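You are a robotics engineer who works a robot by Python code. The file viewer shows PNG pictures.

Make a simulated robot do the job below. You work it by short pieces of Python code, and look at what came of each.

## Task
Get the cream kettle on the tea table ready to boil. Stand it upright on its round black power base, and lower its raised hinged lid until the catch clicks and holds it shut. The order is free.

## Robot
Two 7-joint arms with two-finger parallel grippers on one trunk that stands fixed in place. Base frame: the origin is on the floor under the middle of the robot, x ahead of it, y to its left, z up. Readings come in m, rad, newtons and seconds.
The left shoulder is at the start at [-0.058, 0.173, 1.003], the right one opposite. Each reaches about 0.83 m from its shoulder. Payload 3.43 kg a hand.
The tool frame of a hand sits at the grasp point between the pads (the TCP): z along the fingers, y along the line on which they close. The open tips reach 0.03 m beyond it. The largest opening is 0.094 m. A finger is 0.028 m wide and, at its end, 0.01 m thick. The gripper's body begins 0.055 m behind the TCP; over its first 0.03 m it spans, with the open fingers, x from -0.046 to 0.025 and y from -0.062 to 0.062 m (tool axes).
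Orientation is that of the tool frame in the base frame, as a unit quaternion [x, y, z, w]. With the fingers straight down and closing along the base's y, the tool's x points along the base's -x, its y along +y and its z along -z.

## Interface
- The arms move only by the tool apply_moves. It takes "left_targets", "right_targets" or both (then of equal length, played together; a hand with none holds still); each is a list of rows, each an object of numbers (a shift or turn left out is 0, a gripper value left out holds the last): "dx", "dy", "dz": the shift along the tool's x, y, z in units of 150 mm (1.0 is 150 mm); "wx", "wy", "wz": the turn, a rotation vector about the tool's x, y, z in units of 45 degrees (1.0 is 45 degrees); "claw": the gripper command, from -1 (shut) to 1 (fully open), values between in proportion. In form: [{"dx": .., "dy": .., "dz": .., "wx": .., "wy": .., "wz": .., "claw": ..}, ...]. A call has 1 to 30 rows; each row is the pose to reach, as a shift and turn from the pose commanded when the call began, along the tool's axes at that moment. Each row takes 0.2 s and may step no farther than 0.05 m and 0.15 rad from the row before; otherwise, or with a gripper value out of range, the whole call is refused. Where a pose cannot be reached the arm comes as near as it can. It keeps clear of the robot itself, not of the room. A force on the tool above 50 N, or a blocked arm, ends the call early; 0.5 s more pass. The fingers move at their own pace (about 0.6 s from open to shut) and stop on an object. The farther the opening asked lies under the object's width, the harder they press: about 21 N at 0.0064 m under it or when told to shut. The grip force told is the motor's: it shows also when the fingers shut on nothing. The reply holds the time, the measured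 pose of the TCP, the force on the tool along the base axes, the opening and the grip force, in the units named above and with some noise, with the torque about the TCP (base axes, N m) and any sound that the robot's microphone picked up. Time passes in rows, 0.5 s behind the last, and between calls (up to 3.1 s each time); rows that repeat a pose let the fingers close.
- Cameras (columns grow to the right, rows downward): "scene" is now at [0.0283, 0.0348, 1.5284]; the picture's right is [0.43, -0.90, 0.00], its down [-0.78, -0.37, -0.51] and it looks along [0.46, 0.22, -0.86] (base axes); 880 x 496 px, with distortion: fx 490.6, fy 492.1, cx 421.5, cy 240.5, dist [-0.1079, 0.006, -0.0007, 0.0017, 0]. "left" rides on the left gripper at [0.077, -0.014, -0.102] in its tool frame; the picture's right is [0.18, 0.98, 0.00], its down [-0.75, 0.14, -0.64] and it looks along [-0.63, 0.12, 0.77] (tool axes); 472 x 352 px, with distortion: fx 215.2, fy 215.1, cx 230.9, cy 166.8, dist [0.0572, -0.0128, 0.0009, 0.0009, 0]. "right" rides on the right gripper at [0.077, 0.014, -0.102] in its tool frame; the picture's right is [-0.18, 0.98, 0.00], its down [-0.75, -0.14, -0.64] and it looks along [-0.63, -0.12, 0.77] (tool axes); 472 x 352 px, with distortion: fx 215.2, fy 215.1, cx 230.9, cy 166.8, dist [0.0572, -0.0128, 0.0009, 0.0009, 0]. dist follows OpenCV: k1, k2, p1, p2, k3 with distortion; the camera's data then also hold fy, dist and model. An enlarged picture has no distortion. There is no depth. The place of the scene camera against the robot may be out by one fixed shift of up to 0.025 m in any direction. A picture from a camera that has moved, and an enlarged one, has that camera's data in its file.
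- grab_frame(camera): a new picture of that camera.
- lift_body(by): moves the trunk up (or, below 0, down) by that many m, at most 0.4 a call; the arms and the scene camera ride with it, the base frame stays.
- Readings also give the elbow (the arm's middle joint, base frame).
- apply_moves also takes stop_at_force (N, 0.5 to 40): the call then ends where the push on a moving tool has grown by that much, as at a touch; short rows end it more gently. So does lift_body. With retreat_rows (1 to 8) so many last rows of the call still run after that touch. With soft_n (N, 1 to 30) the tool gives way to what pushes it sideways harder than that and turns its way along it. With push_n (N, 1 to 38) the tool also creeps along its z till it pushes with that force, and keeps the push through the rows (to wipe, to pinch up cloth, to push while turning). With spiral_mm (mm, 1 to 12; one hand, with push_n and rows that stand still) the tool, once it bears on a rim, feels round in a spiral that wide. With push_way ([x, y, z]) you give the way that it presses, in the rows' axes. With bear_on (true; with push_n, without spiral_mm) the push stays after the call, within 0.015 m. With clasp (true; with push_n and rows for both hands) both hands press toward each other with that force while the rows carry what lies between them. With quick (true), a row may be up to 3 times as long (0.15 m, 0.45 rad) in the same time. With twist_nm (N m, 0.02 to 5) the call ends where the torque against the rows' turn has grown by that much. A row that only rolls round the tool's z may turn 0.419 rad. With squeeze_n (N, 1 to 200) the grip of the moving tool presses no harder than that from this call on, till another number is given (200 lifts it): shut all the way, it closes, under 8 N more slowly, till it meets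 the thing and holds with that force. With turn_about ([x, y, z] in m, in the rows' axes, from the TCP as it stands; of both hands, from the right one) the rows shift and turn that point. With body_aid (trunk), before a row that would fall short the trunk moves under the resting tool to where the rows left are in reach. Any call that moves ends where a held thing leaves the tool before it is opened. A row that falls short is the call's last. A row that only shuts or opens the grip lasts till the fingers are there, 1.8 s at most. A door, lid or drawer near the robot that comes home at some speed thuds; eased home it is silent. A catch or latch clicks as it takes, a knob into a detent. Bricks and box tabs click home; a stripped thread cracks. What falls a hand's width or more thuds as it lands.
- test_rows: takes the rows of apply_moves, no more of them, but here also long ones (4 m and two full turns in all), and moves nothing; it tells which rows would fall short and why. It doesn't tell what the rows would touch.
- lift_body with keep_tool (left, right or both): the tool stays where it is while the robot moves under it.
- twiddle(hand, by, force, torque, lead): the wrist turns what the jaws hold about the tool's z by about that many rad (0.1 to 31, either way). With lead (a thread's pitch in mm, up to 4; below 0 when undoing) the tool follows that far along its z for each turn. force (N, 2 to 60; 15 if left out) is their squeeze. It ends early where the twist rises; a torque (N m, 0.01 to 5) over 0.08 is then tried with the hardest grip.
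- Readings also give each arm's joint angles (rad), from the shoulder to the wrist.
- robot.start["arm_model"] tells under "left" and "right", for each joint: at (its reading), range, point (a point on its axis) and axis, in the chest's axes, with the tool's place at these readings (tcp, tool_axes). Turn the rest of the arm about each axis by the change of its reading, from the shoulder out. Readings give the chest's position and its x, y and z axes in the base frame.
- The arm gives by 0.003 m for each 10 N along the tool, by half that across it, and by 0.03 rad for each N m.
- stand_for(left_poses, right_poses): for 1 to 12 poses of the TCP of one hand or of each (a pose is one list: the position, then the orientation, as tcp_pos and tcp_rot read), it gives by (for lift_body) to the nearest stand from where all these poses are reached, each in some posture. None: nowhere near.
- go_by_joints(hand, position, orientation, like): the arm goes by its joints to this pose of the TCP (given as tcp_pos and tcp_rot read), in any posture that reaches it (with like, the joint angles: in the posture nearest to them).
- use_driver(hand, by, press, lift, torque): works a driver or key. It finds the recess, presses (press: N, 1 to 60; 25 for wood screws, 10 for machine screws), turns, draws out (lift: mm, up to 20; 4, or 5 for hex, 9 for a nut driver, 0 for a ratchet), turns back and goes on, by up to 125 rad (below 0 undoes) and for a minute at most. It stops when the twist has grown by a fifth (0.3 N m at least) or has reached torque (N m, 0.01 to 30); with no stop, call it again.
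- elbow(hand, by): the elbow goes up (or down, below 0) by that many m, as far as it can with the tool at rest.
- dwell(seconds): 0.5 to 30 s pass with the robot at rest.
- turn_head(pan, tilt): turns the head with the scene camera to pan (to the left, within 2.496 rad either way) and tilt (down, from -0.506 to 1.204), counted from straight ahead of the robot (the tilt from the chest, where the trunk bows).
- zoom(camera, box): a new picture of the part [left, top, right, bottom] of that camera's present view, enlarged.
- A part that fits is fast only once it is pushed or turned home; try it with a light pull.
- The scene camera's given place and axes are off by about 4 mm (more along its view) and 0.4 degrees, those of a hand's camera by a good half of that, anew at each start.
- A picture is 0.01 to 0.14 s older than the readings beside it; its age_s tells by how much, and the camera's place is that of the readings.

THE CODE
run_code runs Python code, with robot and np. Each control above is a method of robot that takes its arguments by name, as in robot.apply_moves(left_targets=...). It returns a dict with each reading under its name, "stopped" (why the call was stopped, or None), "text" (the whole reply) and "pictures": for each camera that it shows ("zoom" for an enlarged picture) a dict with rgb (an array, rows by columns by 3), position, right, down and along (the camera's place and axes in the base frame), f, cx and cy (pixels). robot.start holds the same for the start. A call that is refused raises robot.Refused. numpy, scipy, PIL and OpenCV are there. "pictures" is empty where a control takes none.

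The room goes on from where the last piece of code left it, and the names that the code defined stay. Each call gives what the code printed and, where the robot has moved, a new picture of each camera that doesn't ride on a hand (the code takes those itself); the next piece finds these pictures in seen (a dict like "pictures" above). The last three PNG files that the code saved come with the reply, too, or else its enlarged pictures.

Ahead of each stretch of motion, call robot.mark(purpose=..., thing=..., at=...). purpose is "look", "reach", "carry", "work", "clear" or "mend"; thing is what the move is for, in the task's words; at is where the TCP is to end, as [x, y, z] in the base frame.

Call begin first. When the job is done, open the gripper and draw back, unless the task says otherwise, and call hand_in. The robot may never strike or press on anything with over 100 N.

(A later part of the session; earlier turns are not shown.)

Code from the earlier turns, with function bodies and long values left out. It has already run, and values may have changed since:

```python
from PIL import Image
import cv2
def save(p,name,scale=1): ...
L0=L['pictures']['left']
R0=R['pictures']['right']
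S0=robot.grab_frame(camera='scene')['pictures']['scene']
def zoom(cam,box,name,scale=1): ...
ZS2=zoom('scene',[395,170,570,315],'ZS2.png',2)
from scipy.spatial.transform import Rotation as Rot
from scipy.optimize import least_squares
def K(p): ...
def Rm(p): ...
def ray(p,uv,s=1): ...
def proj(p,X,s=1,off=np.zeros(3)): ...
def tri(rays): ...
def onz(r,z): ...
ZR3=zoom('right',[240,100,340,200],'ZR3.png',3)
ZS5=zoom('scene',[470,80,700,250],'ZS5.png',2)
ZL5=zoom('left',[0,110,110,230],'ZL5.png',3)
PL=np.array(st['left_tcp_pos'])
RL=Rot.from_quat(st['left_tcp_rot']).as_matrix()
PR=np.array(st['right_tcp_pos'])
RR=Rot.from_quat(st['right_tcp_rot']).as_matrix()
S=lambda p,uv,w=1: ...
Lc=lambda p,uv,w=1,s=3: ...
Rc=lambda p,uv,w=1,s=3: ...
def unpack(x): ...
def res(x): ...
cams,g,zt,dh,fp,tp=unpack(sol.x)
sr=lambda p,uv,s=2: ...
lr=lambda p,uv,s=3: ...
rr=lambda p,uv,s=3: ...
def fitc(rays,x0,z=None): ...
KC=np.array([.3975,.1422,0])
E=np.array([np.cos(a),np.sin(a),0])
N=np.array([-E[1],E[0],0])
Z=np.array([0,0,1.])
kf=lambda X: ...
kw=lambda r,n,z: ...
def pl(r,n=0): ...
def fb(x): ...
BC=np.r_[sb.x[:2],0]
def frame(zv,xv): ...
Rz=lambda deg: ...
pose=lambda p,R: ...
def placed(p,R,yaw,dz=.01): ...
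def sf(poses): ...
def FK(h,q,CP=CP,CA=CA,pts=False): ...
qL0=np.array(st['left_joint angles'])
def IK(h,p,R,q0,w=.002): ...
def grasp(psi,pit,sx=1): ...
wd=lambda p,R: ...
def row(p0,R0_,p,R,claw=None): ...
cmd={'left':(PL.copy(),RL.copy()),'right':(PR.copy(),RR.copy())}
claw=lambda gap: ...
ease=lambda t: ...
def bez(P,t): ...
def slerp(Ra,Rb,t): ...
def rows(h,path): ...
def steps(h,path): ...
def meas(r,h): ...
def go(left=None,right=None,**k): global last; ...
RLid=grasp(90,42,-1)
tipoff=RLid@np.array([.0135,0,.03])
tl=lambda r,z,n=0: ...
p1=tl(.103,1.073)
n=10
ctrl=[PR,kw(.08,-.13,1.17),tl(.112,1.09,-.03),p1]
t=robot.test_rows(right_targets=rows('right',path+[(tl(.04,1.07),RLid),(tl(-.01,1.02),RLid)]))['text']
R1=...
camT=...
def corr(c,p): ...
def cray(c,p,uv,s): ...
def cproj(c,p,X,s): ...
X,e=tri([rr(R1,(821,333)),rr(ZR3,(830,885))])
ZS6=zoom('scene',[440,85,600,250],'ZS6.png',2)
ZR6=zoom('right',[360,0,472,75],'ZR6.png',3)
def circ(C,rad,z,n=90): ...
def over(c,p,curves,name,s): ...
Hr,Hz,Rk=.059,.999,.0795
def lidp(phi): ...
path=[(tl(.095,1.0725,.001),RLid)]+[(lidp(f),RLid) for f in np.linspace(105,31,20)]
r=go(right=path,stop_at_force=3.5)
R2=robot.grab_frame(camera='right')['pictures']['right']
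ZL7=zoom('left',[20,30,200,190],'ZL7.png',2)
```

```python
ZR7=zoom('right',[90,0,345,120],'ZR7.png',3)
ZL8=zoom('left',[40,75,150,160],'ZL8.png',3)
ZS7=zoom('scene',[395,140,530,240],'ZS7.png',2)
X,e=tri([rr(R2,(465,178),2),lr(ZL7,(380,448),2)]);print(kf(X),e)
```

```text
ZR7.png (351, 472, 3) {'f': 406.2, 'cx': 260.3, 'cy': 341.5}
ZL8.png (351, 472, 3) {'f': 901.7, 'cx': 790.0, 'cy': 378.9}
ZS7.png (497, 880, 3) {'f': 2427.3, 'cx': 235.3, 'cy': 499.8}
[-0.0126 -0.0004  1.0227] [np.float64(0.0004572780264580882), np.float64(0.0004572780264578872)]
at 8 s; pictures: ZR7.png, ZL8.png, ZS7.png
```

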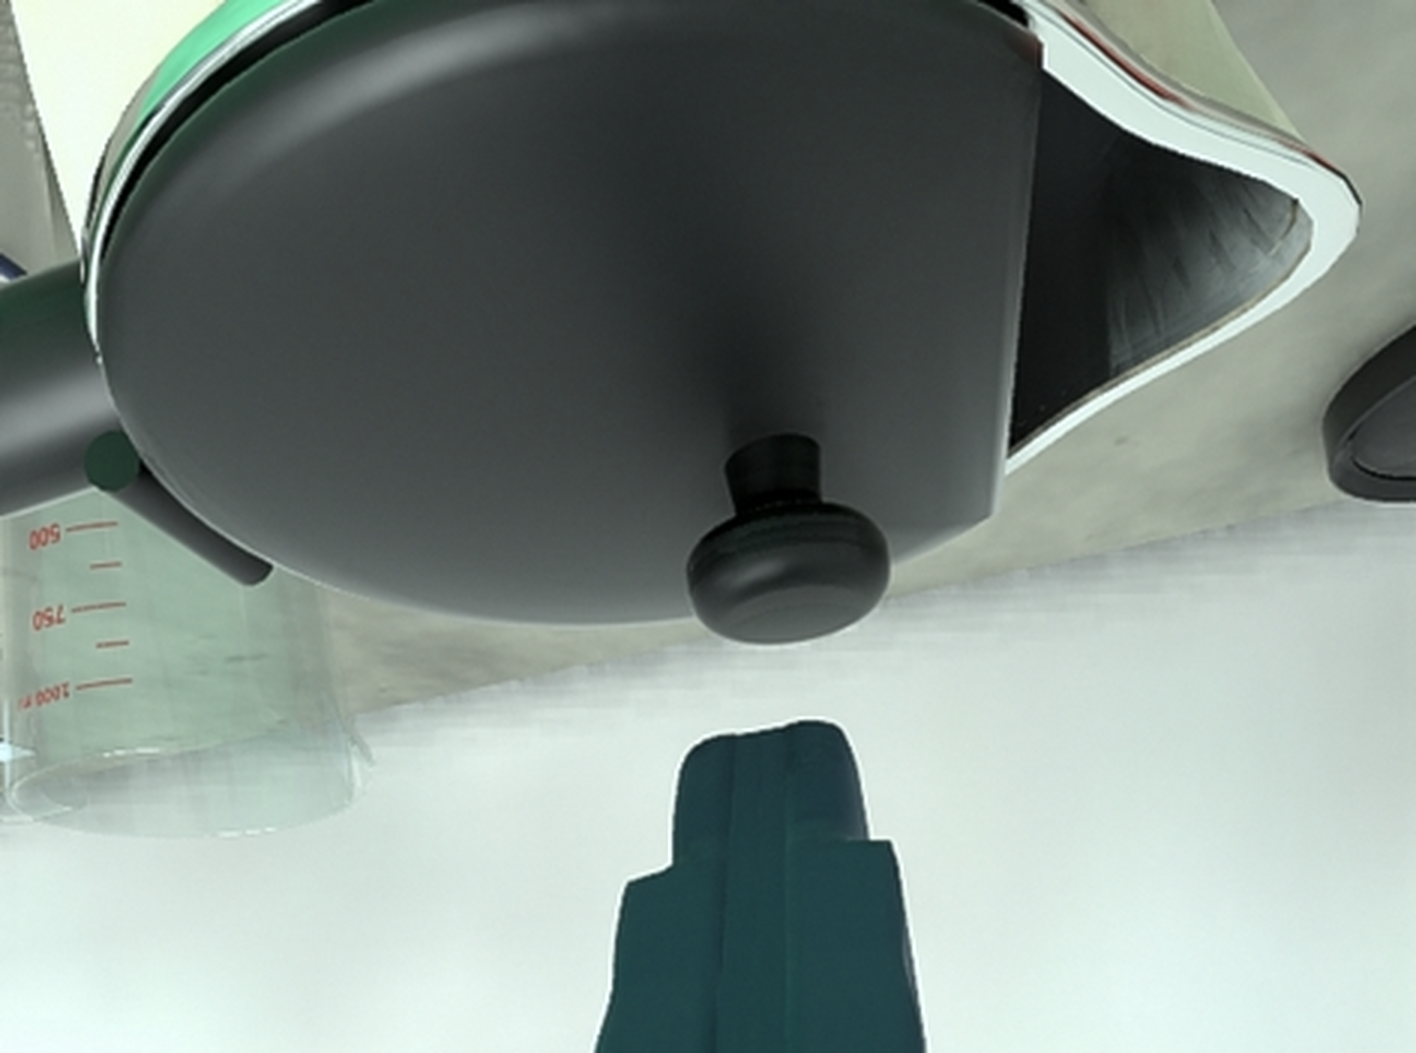

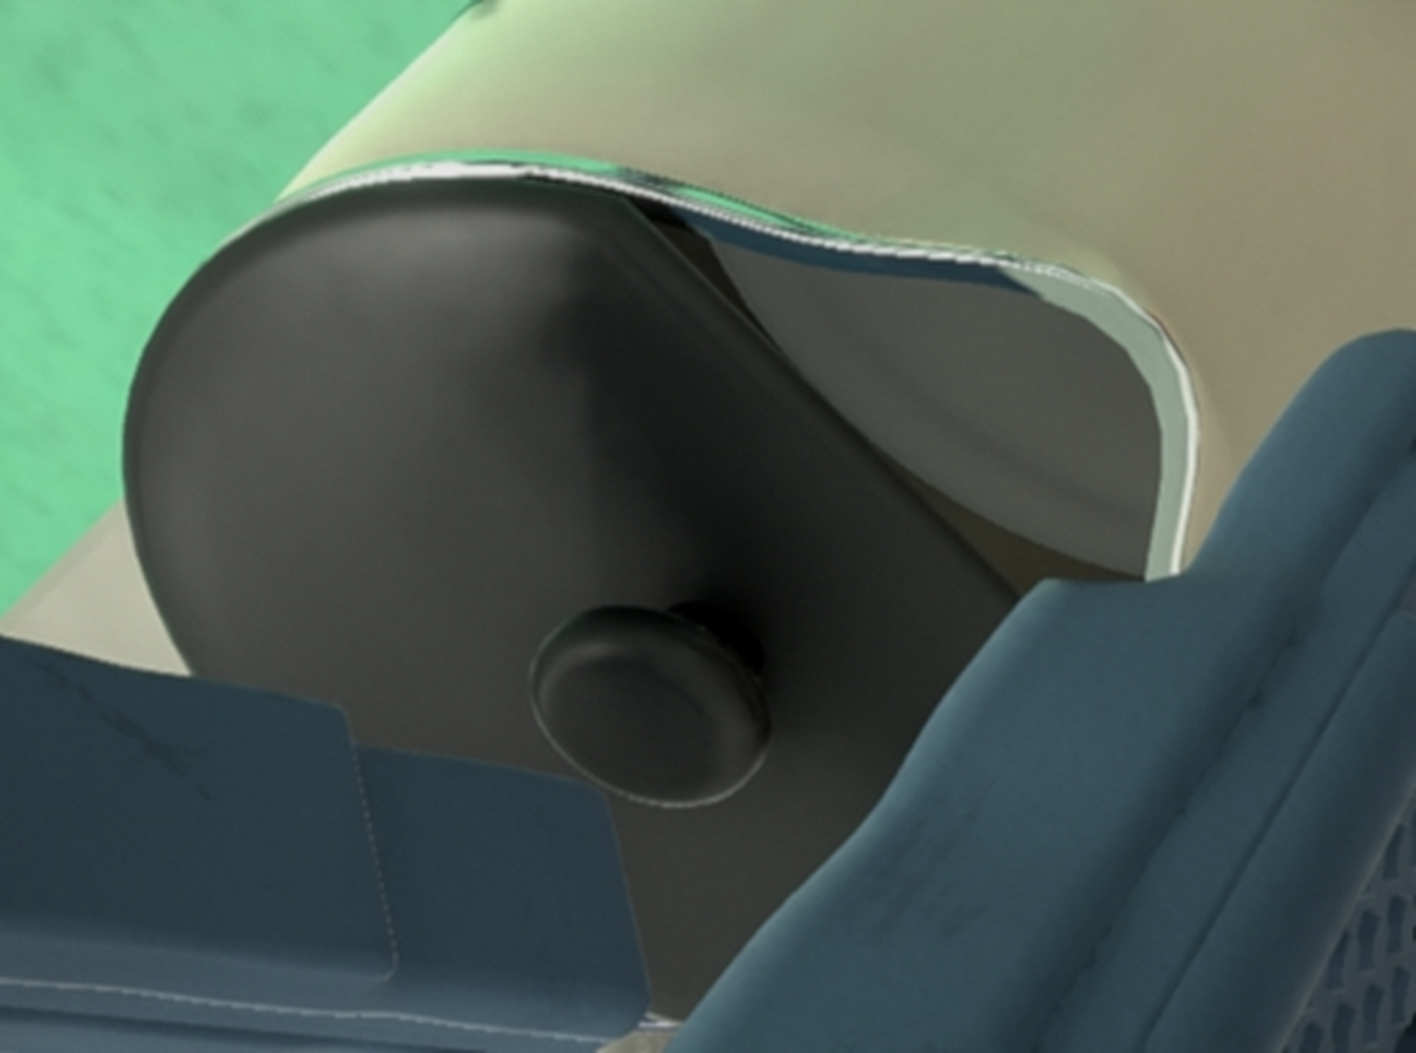

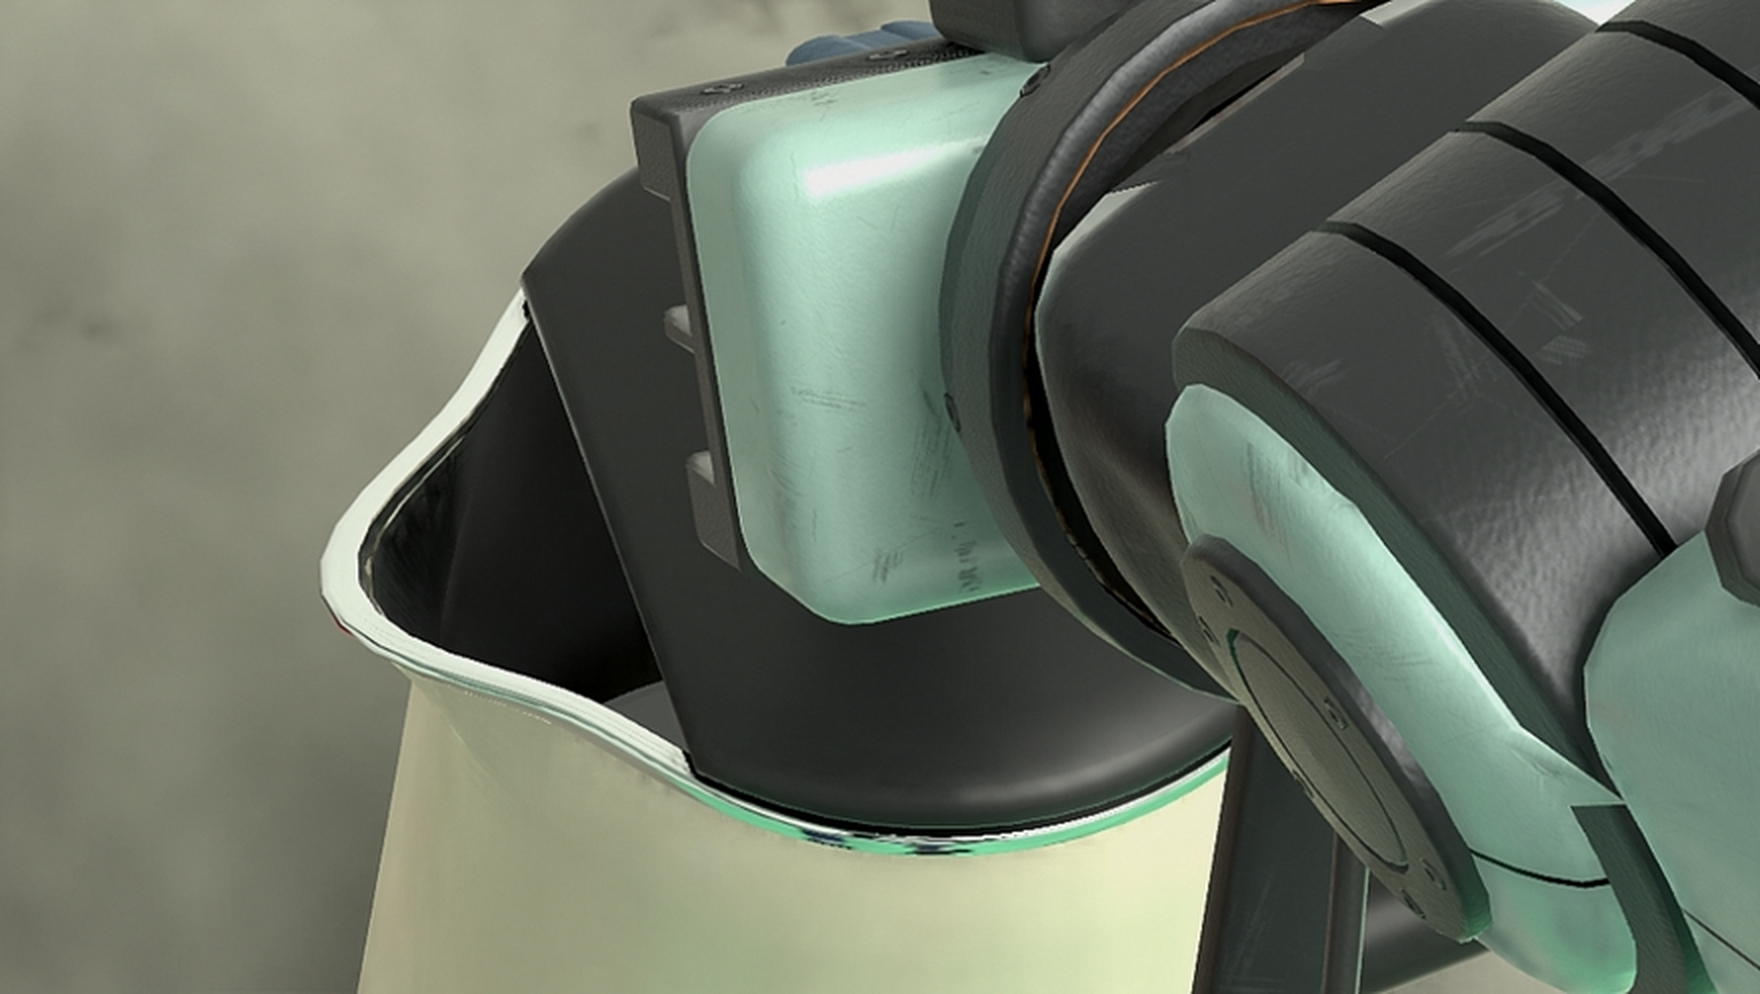

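```python
path=[(tl(-.0105-.0005*min(i,4),z,.002),RLid) for i,z in enumerate([1.035,1.031,1.029,1.0275,1.026,1.0245,1.023,1.0215,1.020])]
robot.mark(purpose='work',thing='hinged lid of the kettle',at=tl(-.0125,1.026).tolist())
r=go(right=path,stop_at_force=5)
print(kf(meas(r,'right')[0]+tipoff))
ZL9=zoom('left',[40,75,150,160],'ZL9.png',3)
```

```text
clock: 10.3
left_tcp_pos: [0.2741, 0.3308, 1.1867]
left_tcp_rot: [0.0, 1.0, 0.0, 0.0]
left_ft_force: [-0.4, -0.1, -0.7]
left_wrist_torque: [0.02, -0.01, -0.01]
left_finger_gap: 0.0942
left_finger_force: 0.0
left_joint angles: [0.239, -0.096, 0.208, 1.312, -0.326, 1.751, -0.145]
left_elbow: [-0.0096, 0.2792, 1.3054]
right_tcp_pos: [0.3795, 0.1438, 1.0564]
right_tcp_rot: [-0.316, 0.856, 0.142, 0.383]
right_ft_force: [-0.7, 0.3, 1.2]
right_wrist_torque: [0.01, -0.03, 0.02]
right_finger_gap: 0.0001
right_finger_force: 15.5
right_joint angles: [-1.03, 0.37, -0.316, 1.838, -0.663, 0.272, 0.468]
right_elbow: [0.072, -0.1608, 1.3009]
right joints allow a turn about the tool's z of: [3.84, -3.84]
trunk travel left (down, up): [-0.28, 0.056]
chest position: [-0.0865, -0.0003, 1.0072]
chest axes: [[0.9897, 0.0, -0.1433], [0.0, 1.0, 0.0], [0.1433, 0.0, 0.9897]]
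head pan, tilt: [0.449, 1.04]
stopped in row 8 (right hand): the force on the tool changed by as much as was asked; the commanded pose now lies on the row's line, as far along as the tool got
[-0.013   0.0007  1.0263]
ZL9.png (351, 472, 3) {'f': 901.7, 'cx': 790.0, 'cy': 378.9}
at 10 s; pictures: scene, ZL9.png
```

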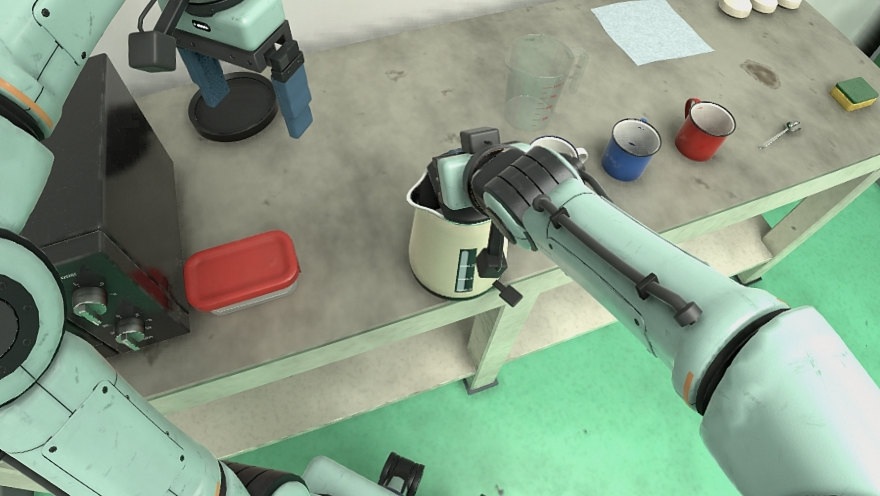

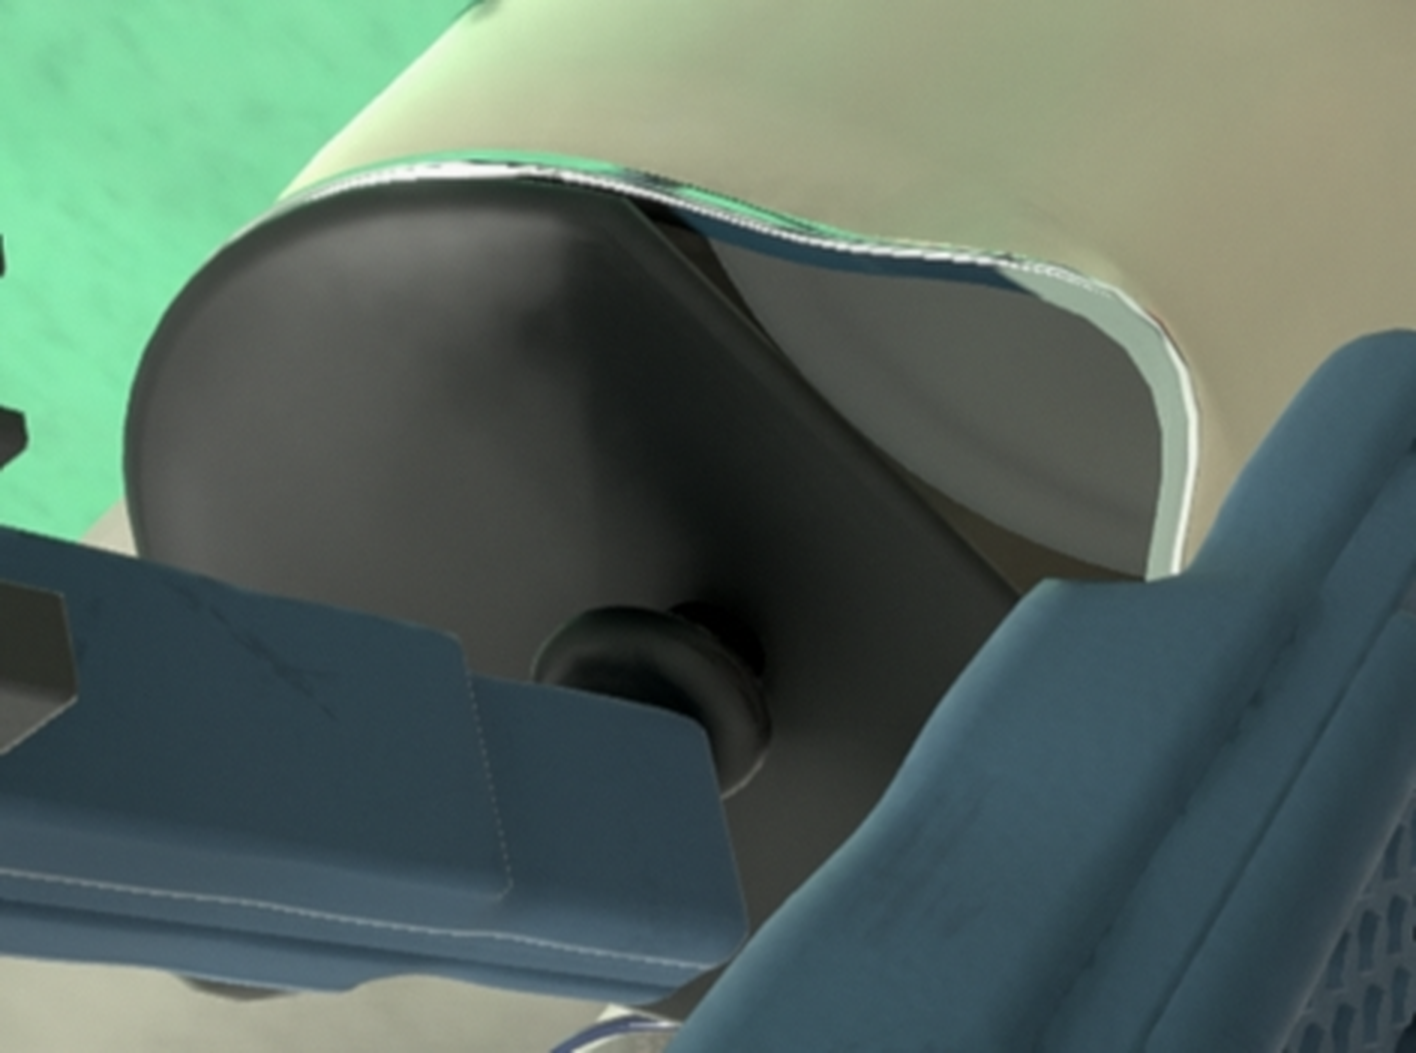

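```python
cmd['right']=(cmd['right'][0],RLid)
# bar fit from silhouettes
bar=[sr(ZS2,u) for u in[(1210,280),(1228,195),(1240,140),(1300,315),(1315,270),(1340,195),(1358,138)]]+[rr(ZR3,u) for u in[(355,395),(365,440),(385,520),(465,385),(490,455),(506,500)]]+[rr(R2,u,2) for u in[(27,3),(112,3),(115,40),(32,40)]]
def fbar(x):
    A=kw(x[0],x[2],.88);B=kw(x[1],x[2],.95);a=(B-A)/np.linalg.norm(B-A)
    return [abs((o-A)@np.cross(a,d))/np.linalg.norm(np.cross(a,d))-x[3] for o,d in bar]
s=least_squares(fbar,[.1245,.1225,0,.011]);print(s.x,np.round(s.fun*1000,1))
from scipy.interpolate import splprep,splev
hc=np.array([(0.06,0.971),(0.085,0.976),(0.105,0.975),(0.118,0.966),(0.1215,0.945),(.123,.91),(0.1245,0.872),(0.12,0.853),(0.10,0.843),(0.078,0.838)])
tck,_=splprep(hc.T,s=0,k=2);HC=np.array(splev(np.linspace(0,1,80),tck)).T
HW=np.array([kw(r,0,z) for r,z in HC])
over('R',R2,[HW],'o1.png',3);over('S',ZS6,[HW],'o2.png',2)
def box(x,y,z,n=6):
    G=np.array(np.meshgrid(np.linspace(*x,n),np.linspace(*y,n),np.linspace(*z,n))).reshape(3,-1).T;return G
def hand(gap,side=-1):
    h=gap/2;d={}
    d['fing']=np.vstack([box((-.014,.014),(s*h,s*(h+.01)),(.008,.03)) for s in(1,-1)]+[box((-.015,.015),(s*h,s*(h+.016)),(-.055,.008),9) for s in(1,-1)])
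    d['body']=np.vstack([box((-.025,.025),(-max(.05,h+.016),max(.05,h+.016)),(-.11,-.055),12),box((-.046,-.025),(-.025,.025),(-.11,-.055)),box((-.04,.04),(-.04,.04),(-.24,-.11))])
    d['cam']=box((.055,.11),(side*.014-.025,side*.014+.025),(-.14,-.085))
    return d
def sdk(X,C=KC,yaw=0,dz=0):
    X=(X-C-dz*Z)@Rz(yaw)+KC
    rad=np.linalg.norm((X-KC)[:,:2],axis=1);z=X[:,2]
    rb=np.interp(z,[.804,.83,.998],[.079,.081,.059])
    a=rad-rb;b=z-1.006;body=np.hypot(np.maximum(a,0),np.maximum(b,0))+np.minimum(np.maximum(a,b),0)
    ex=np.array([kw(-.013,0,1.018),kw(-.07,0,.99),[.3607,.038,.8247]])
    o=np.linalg.norm(X[:,None]-ex[None],axis=2).min(1)-.017
    hd=np.linalg.norm(X[:,None]-HW[None],axis=2).min(1)-.012
    return min(body.min(),o.min()),hd.min()
def clear(p,R,gap,**k): return {n:np.round(np.array(sdk(p+P@R.T,**k))*1000) for n,P in hand(gap).items()}
for psi in(60,70,80):
  for pit in(40,45,50):
    for z in(.918,.926):
        R=grasp(psi,pit,-1);p=kw(.1225,0,z)-.003*R[:,2]
        print(psi,pit,z,clear(p,R,.05),clear(p,R,.03)['fing'],round(wd(*placed(p,R,-48,.035)),3))
```

```text
[0.1257 0.1216 0.0017 0.0113] [-1.1 -0.3  0.1 -0.4 -0.1  0.3  0.3 -0.4 -0.1 -0.1 -0.2  0.1  0.2  0.1  1.2 -0.1  0.5]
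60 40 0.918 {'fing': array([ 7., 12.]), 'body': array([44., 16.]), 'cam': array([122.,  91.])} [17.  2.] 0.534
60 40 0.926 {'fing': array([ 8., 12.]), 'body': array([45., 21.]), 'cam': array([123.,  91.])} [18.  2.] 0.536
60 45 0.918 {'fing': array([ 7., 12.]), 'body': array([40., 12.]), 'cam': array([122.,  90.])} [17.  2.] 0.548
60 45 0.926 {'fing': array([ 8., 12.]), 'body': array([41., 17.]), 'cam': array([123.,  90.])} [18.  2.] 0.55
60 50 0.918 {'fing': array([ 7., 12.]), 'body': array([36.,  8.]), 'cam': array([121.,  87.])} [17.  2.] 0.563
60 50 0.926 {'fing': array([ 8., 12.]), 'body': array([37., 14.]), 'cam': array([122.,  87.])} [18.  2.] 0.565
70 40 0.918 {'fing': array([11., 12.]), 'body': array([34., 14.]), 'cam': array([111.,  91.])} [20.  2.] 0.545
70 40 0.926 {'fing': array([12., 12.]), 'body': array([35., 19.]), 'cam': array([112.,  91.])} [21.  2.] 0.546
70 45 0.918 {'fing': array([10., 12.]), 'body': array([30., 10.]), 'cam': array([110.,  89.])} [20.  2.] 0.558
70 45 0.926 {'fing': array([12., 12.]), 'body': array([31., 16.]), 'cam': array([112.,  90.])} [21.  2.] 0.559
70 50 0.918 {'fing': array([10., 12.]), 'body': array([27.,  6.]), 'cam': array([110.,  87.])} [20.  2.] 0.571
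70 50 0.926 {'fing': array([11., 11.]), 'body': array([28., 12.]), 'cam': array([111.,  87.])} [21.  2.] 0.573
80 40 0.918 {'fing': array([11., 12.]), 'body': array([24., 12.]), 'cam': array([95., 91.])} [21.  2.] 0.561
80 40 0.926 {'fing': array([13., 12.]), 'body': array([25., 17.]), 'cam': array([99., 91.])} [22.  2.] 0.562
80 45 0.918 {'fing': array([11., 12.]), 'body': array([22.,  8.]), 'cam': array([98., 89.])} [21.  2.] 0.572
80 45 0.926 {'fing': array([12., 11.]), 'body': array([23., 13.]), 'cam': array([99., 89.])} [22.  2.] 0.573
80 50 0.918 {'fing': array([11., 11.]), 'body': array([19.,  4.]), 'cam': array([97., 87.])} [21.  1.] 0.584
80 50 0.926 {'fing': array([12.,  8.]), 'body': array([20., 10.]), 'cam': array([98., 87.])} [22.  2.] 0.586
at 10 s; pictures: o1.png, o2.png
```

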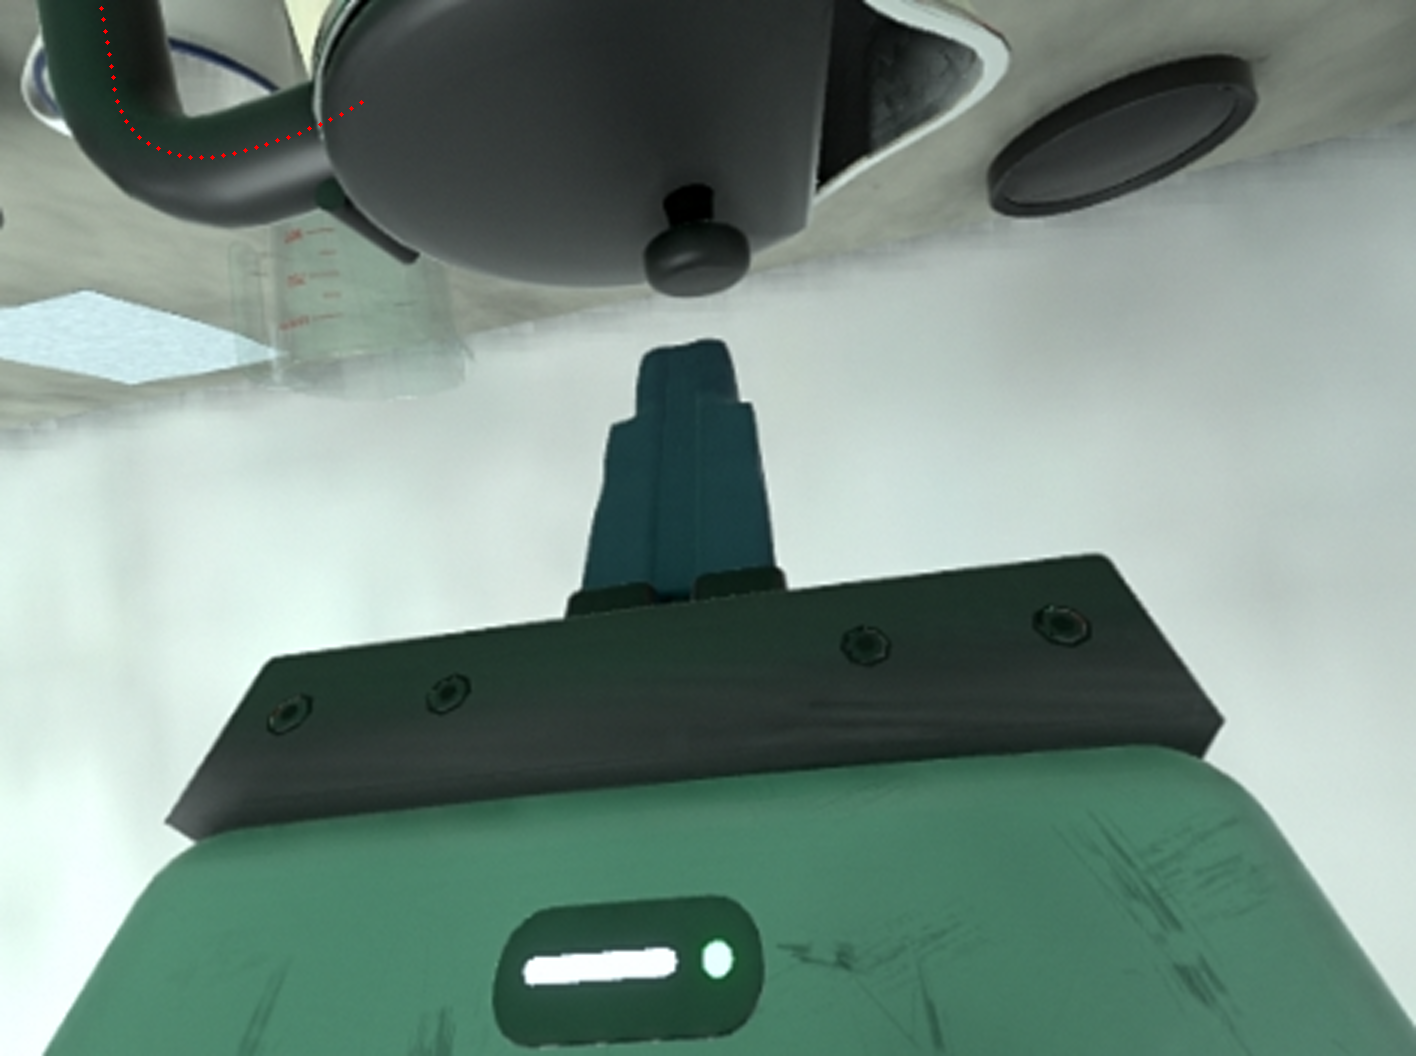

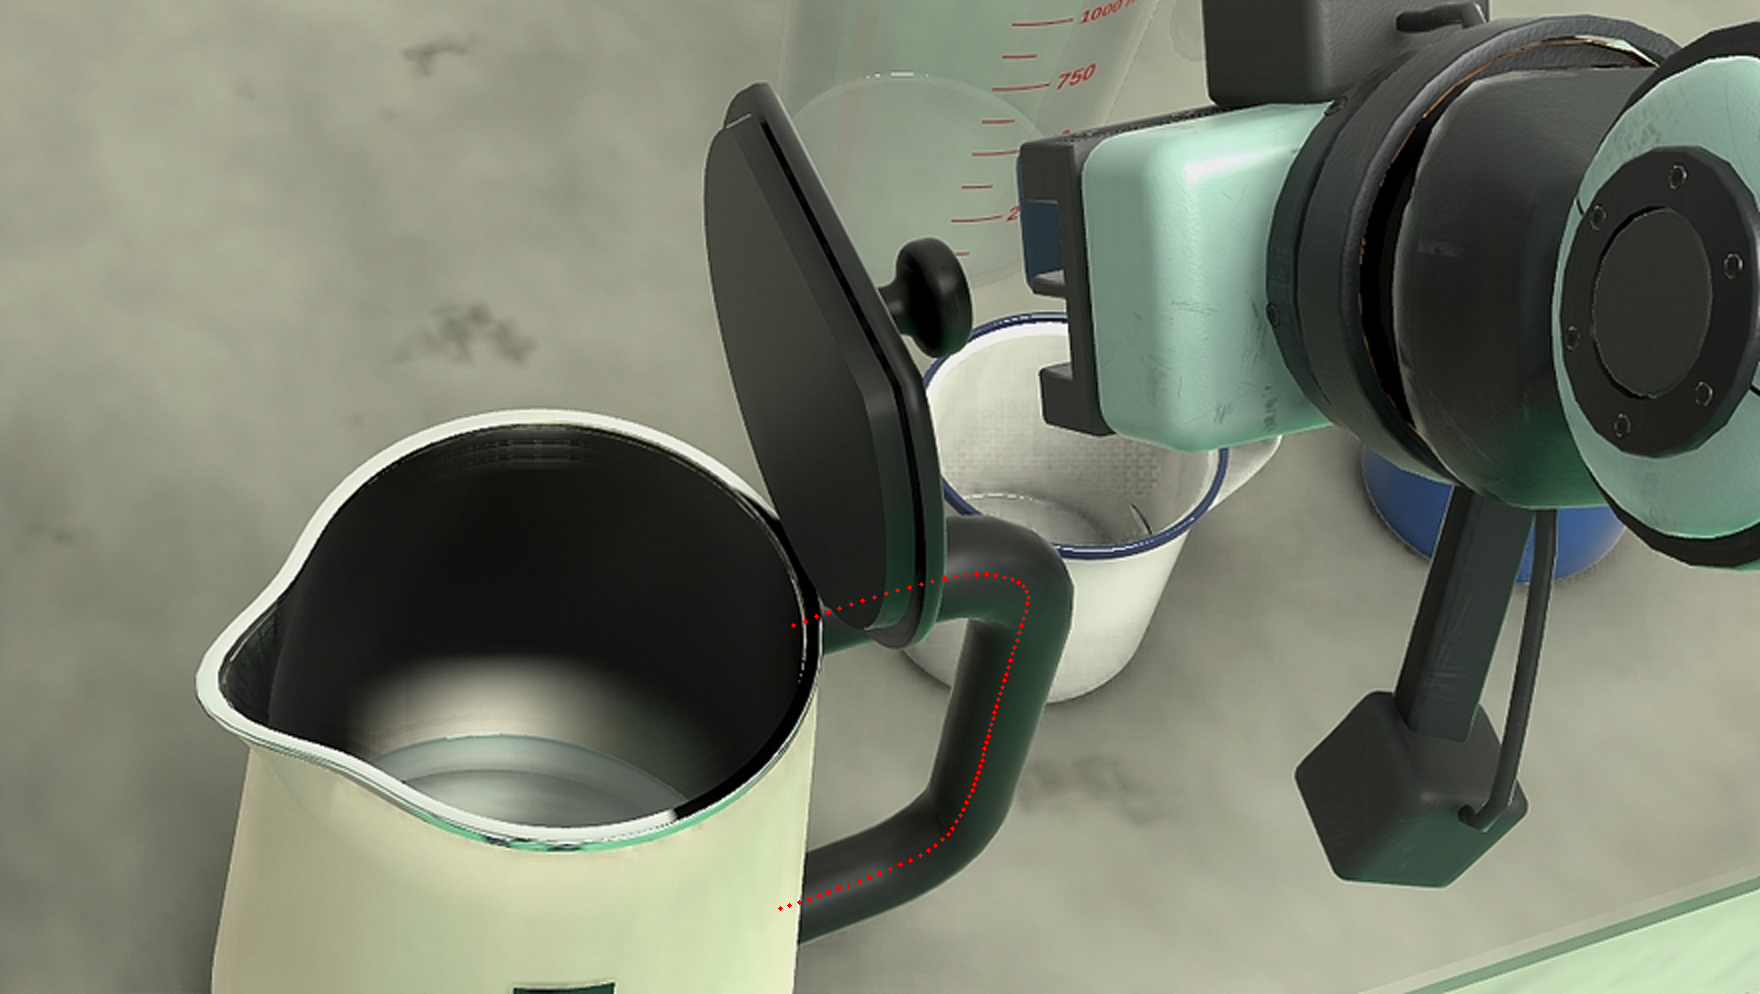

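```python
RN=lambda deg:Rot.from_rotvec(N*np.radians(deg)).as_matrix()   # + : top of things leans to +E (spout up)
print(RN(5)@Z@E)
RG0=grasp(70,45,-1);RG=RN(-2.5)@RG0
pG=kw(.1228,.001,.927)-.002*RG[:,2]
hG=RG0[:,2]*[1,1,0];hG/=np.linalg.norm(hG)
ain=hG*np.cos(np.radians(25))-Z*np.sin(np.radians(25))
pPre=pG-.07*ain
pr0=cmd['right'][0];pPark=np.array([.35,-.36,1.11])
cr=[pr0,pr0+[-.01,-.02,.07],np.array([.36,-.15,1.13]),pPark]
cl=[PL,np.array([.30,.20,1.18]),pPre-.10*ain+[-.03,0,.09],pPre-.05*ain,pPre]
n=22
pr_=[(bez(cr,ease(i/19)),RLid,claw(.094*np.clip((i-4)/6,0,1))) for i in range(1,n+1)]
pl_=[(bez(cl,ease((i-2)/20)),slerp(RL,RG,ease((i-3)/18)),claw(.094-.042*np.clip((i-8)/6,0,1))) for i in range(1,n+1)]
print(steps('left',pl_),steps('right',pr_))
from scipy.spatial import cKDTree
ql=qL0.copy();qr=np.array(last['right_joint angles'])
HL=np.vstack(list(hand(.09).values()));HR=np.vstack(list(hand(.09,1).values()))
def seg(P): return np.vstack([np.linspace(P[i],P[j],8) for i,j in((1,3),(3,4),(4,5))])
for a,b in zip(pl_,pr_):
    ql,e=IK('left',a[0],a[1],ql);qr,e2=IK('right',b[0],b[1],qr)
    A=a[0]+HL@a[1].T;B=b[0]+HR@b[1].T
    sa=seg(FK('left',ql,pts=True)[2]);sb_=seg(FK('right',qr,pts=True)[2])
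    print(a[0],min(v.min() for v in clear(a[0],a[1],(a[2]+1)*.047).values()),'R',round(min(sdk(B))*1000),'hands %.3f arms %.3f'%(cKDTree(A).query(B)[0].min(),cKDTree(np.vstack([sa,A])).query(sb_)[0].min()),ql.round(2),round(e,4))
rest=[(pG,RG),(pG+.06*Z,RG0)]+[(KC+(BC-KC)*t+Rz(-48*t)@(pG-KC)+.06*Z,Rz(-48*t)@RG0) for t in(.25,.5,.75,1)]+[placed(pG,RG0,-48,.005)]
print(robot.test_rows(left_targets=rows('left',pl_+rest),right_targets=rows('right',pr_+[pr_[-1]]*len(rest)))['text'])
for a in rest:
    ql,e=IK('left',a[0],a[1],ql);P=FK('left',ql,pts=True)[2];print(ql.round(2),round(e,4),P[3],P[5])
```

```text
0.08715574274765818
(np.float64(0.05227324744004167), 0.11301670038643671) (np.float64(0.050833038290814474), 0.0)
[0.2741 0.3308 1.1867] 178.0 R 20 hands 0.116 arms 0.226 [ 0.24 -0.1   0.21  1.32 -0.33  1.75 -0.14] 0.0
[0.2741 0.3308 1.1867] 178.0 R 25 hands 0.116 arms 0.228 [ 0.24 -0.1   0.21  1.32 -0.33  1.75 -0.14] 0.0
[0.2747 0.3275 1.1865] 176.0 R 29 hands 0.114 arms 0.228 [ 0.24 -0.1   0.21  1.32 -0.33  1.75 -0.13] 0.0
[0.2768 0.3175 1.1857] 171.0 R 30 hands 0.109 arms 0.226 [ 0.22 -0.1   0.23  1.34 -0.33  1.74 -0.09] 0.0
[0.2805 0.2998 1.1838] 162.0 R 33 hands 0.101 arms 0.222 [ 0.2  -0.11  0.27  1.38 -0.34  1.71 -0.01] 0.0
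[0.2863 0.274  1.1798] 150.0 R 43 hands 0.091 arms 0.214 [ 0.17 -0.11  0.32  1.43 -0.36  1.67  0.12] 0.0
[0.2944 0.2399 1.1729] 130.0 R 62 hands 0.078 arms 0.206 [ 0.13 -0.1   0.39  1.49 -0.4   1.62  0.3 ] 0.0
[0.305  0.1988 1.1623] 110.0 R 77 hands 0.065 arms 0.198 [ 0.08 -0.07  0.47  1.54 -0.46  1.56  0.52] 0.0
[0.318  0.1533 1.1475] 96.0 R 99 hands 0.053 arms 0.192 [-0.    0.01  0.55  1.58 -0.56  1.52  0.78] 0.0
[0.3329 0.1068 1.1289] 85.0 R 134 hands 0.047 arms 0.179 [-0.11  0.13  0.59  1.59 -0.69  1.51  1.05] 0.0
[0.3491 0.0633 1.1068] 70.0 R 174 hands 0.048 arms 0.178 [-0.23  0.26  0.59  1.58 -0.82  1.51  1.3 ] 0.0
[0.3657 0.0265 1.0827] 58.0 R 216 hands 0.051 arms 0.181 [-0.34  0.39  0.55  1.54 -0.94  1.52  1.51] 0.0
[ 0.3819 -0.0013  1.0579] 51.0 R 258 hands 0.048 arms 0.190 [-0.42  0.51  0.51  1.49 -1.03  1.54  1.68] 0.0
[ 0.3969 -0.0192  1.034 ] 58.0 R 298 hands 0.050 arms 0.210 [-0.48  0.62  0.46  1.44 -1.11  1.55  1.81] 0.0
[ 0.41   -0.0279  1.0125] 65.0 R 330 hands 0.065 arms 0.238 [-0.51  0.7   0.41  1.4  -1.17  1.56  1.92] 0.0
[ 0.4211 -0.0294  0.9946] 58.0 R 354 hands 0.085 arms 0.267 [-0.53  0.76  0.37  1.37 -1.21  1.57  2.01] 0.0
[ 0.4299 -0.0262  0.9806] 50.0 R 372 hands 0.092 arms 0.292 [-0.54  0.81  0.34  1.35 -1.24  1.57  2.08] 0.0
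[ 0.4365 -0.0208  0.9706] 43.0 R 384 hands 0.100 arms 0.312 [-0.54  0.84  0.31  1.33 -1.27  1.58  2.14] 0.0
[ 0.4412 -0.0152  0.9642] 37.0 R 387 hands 0.105 arms 0.324 [-0.54  0.85  0.29  1.32 -1.28  1.58  2.18] 0.0
[ 0.4443 -0.0106  0.9604] 33.0 R 387 hands 0.108 arms 0.330 [-0.54  0.86  0.28  1.32 -1.29  1.58  2.2 ] 0.0
[ 0.446  -0.0077  0.9586] 30.0 R 387 hands 0.111 arms 0.334 [-0.53  0.86  0.27  1.32 -1.29  1.58  2.21] 0.0
[ 0.4466 -0.0068  0.958 ] 29.0 R 387 hands 0.112 arms 0.335 [-0.53  0.86  0.27  1.32 -1.29  1.58  2.21] 0.0
every row is in reach
[-0.42  0.85  0.24  1.37 -1.35  1.45  2.18] 0.0 [0.2098 0.13   1.1826] [ 0.4025 -0.0731  1.0754]
[-0.46  0.8   0.25  1.26 -1.31  1.57  2.03] 0.0 [0.1987 0.1281 1.1977] [ 0.4067 -0.0779  1.1333]
[-0.22  0.5   0.22  1.62 -1.4   1.21  1.88] 0.0 [0.1592 0.2182 1.2407] [0.3907 0.061  1.1334]
[ 0.04  0.31  0.14  1.74 -1.44  0.76  1.59] 0.0 [0.1127 0.2746 1.2602] [0.3763 0.2094 1.1334]
[ 0.5   0.28  0.27  1.6  -1.08  0.38  0.85] 0.0001 [0.0923 0.3233 1.2488] [0.3655 0.3668 1.1333]
[ 1.1   0.61  0.93  1.1  -0.66  0.61 -0.16] 0.0001 [0.0847 0.4174 1.1626] [0.36   0.5322 1.1334]
[ 1.1   0.67  0.87  1.18 -0.7   0.48 -0.13] 0.0 [0.0877 0.4263 1.1451] [0.36   0.5323 1.0784]
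at 10 s; pictures: scene
```

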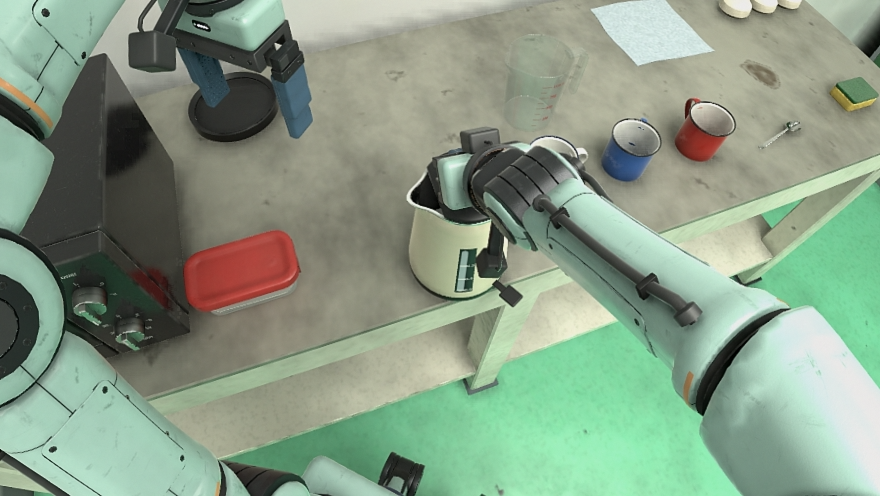

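```python
def arcpath(ctrl,n,ramp=.3):
    ts=np.linspace(0,1,400);P=np.array([bez(ctrl,t) for t in ts]);s=np.r_[0,np.cumsum(np.linalg.norm(np.diff(P,axis=0),axis=1))];s/=s[-1]
    v=np.minimum(1,np.minimum(ts,1-ts)/ramp);u=np.cumsum(v);u/=u[-1]
    out=[]
    for i in range(1,n+1):
        f=np.interp(i/n,ts,u);out.append((bez(ctrl,np.interp(f,s,ts)),f))
    return out
pPark=np.array([.34,-.36,1.11])
cr=[pr0,pr0+[-.01,-.02,.07],np.array([.36,-.15,1.12]),pPark]
pr_=[(p,RLid,claw(.094*np.clip((f-.1)/.5,0,1))) for p,f in arcpath(cr,16,.27)]
pl_=[(p,slerp(RL,RG,min(1,f*1.03)),claw(.094-.042*np.clip((f-.3)/.4,0,1))) for p,f in arcpath(cl,17,.3)]
print(steps('right',pr_),steps('left',pl_),[min(v.min() for v in clear(a[0],a[1],(a[2]+1)*.047).values()) for a in pl_])
t=robot.test_rows(right_targets=rows('right',pr_))['text'];print(t);assert 'every' in t
robot.mark(purpose='clear',thing='hinged lid of the kettle',at=pPark.tolist())
r=go(right=pr_)
t=robot.test_rows(left_targets=rows('left',pl_+rest))['text'];print(t)
ZS8=zoom('scene',[385,130,585,315],'ZS8.png',2)
ZS9=zoom('scene',[170,55,320,155],'ZS9.png',1)
```

```text
(np.float64(0.044683522617838055), 0.0) (np.float64(0.04301534270800575), 0.11266664979078098) [np.float64(176.0), np.float64(169.0), np.float64(158.0), np.float64(144.0), np.float64(122.0), np.float64(103.0), np.float64(93.0), np.float64(91.0), np.float64(77.0), np.float64(65.0), np.float64(57.0), np.float64(58.0), np.float64(66.0), np.float64(53.0), np.float64(41.0), np.float64(32.0), np.float64(29.0)]
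every row is in reach
clock: 13.9
left_tcp_pos: [0.274, 0.3307, 1.1867]
left_tcp_rot: [0.0, 1.0, 0.0, 0.0]
left_ft_force: [0.1, 0.0, -0.3]
left_wrist_torque: [0.01, 0.02, 0.0]
left_finger_gap: 0.0942
left_finger_force: 0.0
left_joint angles: [0.239, -0.096, 0.208, 1.312, -0.326, 1.749, -0.145]
left_elbow: [-0.0096, 0.2792, 1.3054]
right_tcp_pos: [0.3392, -0.3603, 1.1103]
right_tcp_rot: [-0.316, 0.857, 0.142, 0.381]
right_ft_force: [-0.4, -0.2, 1.1]
right_wrist_torque: [-0.02, 0.01, -0.01]
right_finger_gap: 0.0939
right_finger_force: 0.1
right_joint angles: [-0.929, -0.414, -1.094, 1.669, 0.073, 1.009, -1.164]
right_elbow: [-0.065, -0.3844, 1.2533]
right joints allow a turn about the tool's z of: [4.538, -2.793]
trunk travel left (down, up): [-0.28, 0.056]
chest position: [-0.0865, -0.0004, 1.0073]
chest axes: [[0.9897, 0.0, -0.1433], [0.0, 1.0, 0.0001], [0.1433, -0.0001, 0.9897]]
head pan, tilt: [0.449, 1.04]
every row is in reach
ZS8.png (497, 880, 3) {'f': 1302.9, 'cx': 268.3, 'cy': 297.2}
ZS9.png (497, 880, 3) {'f': 2255.2, 'cx': 1283.6, 'cy': 892.5}
at 14 s; pictures: scene, ZS8.png, ZS9.png
```

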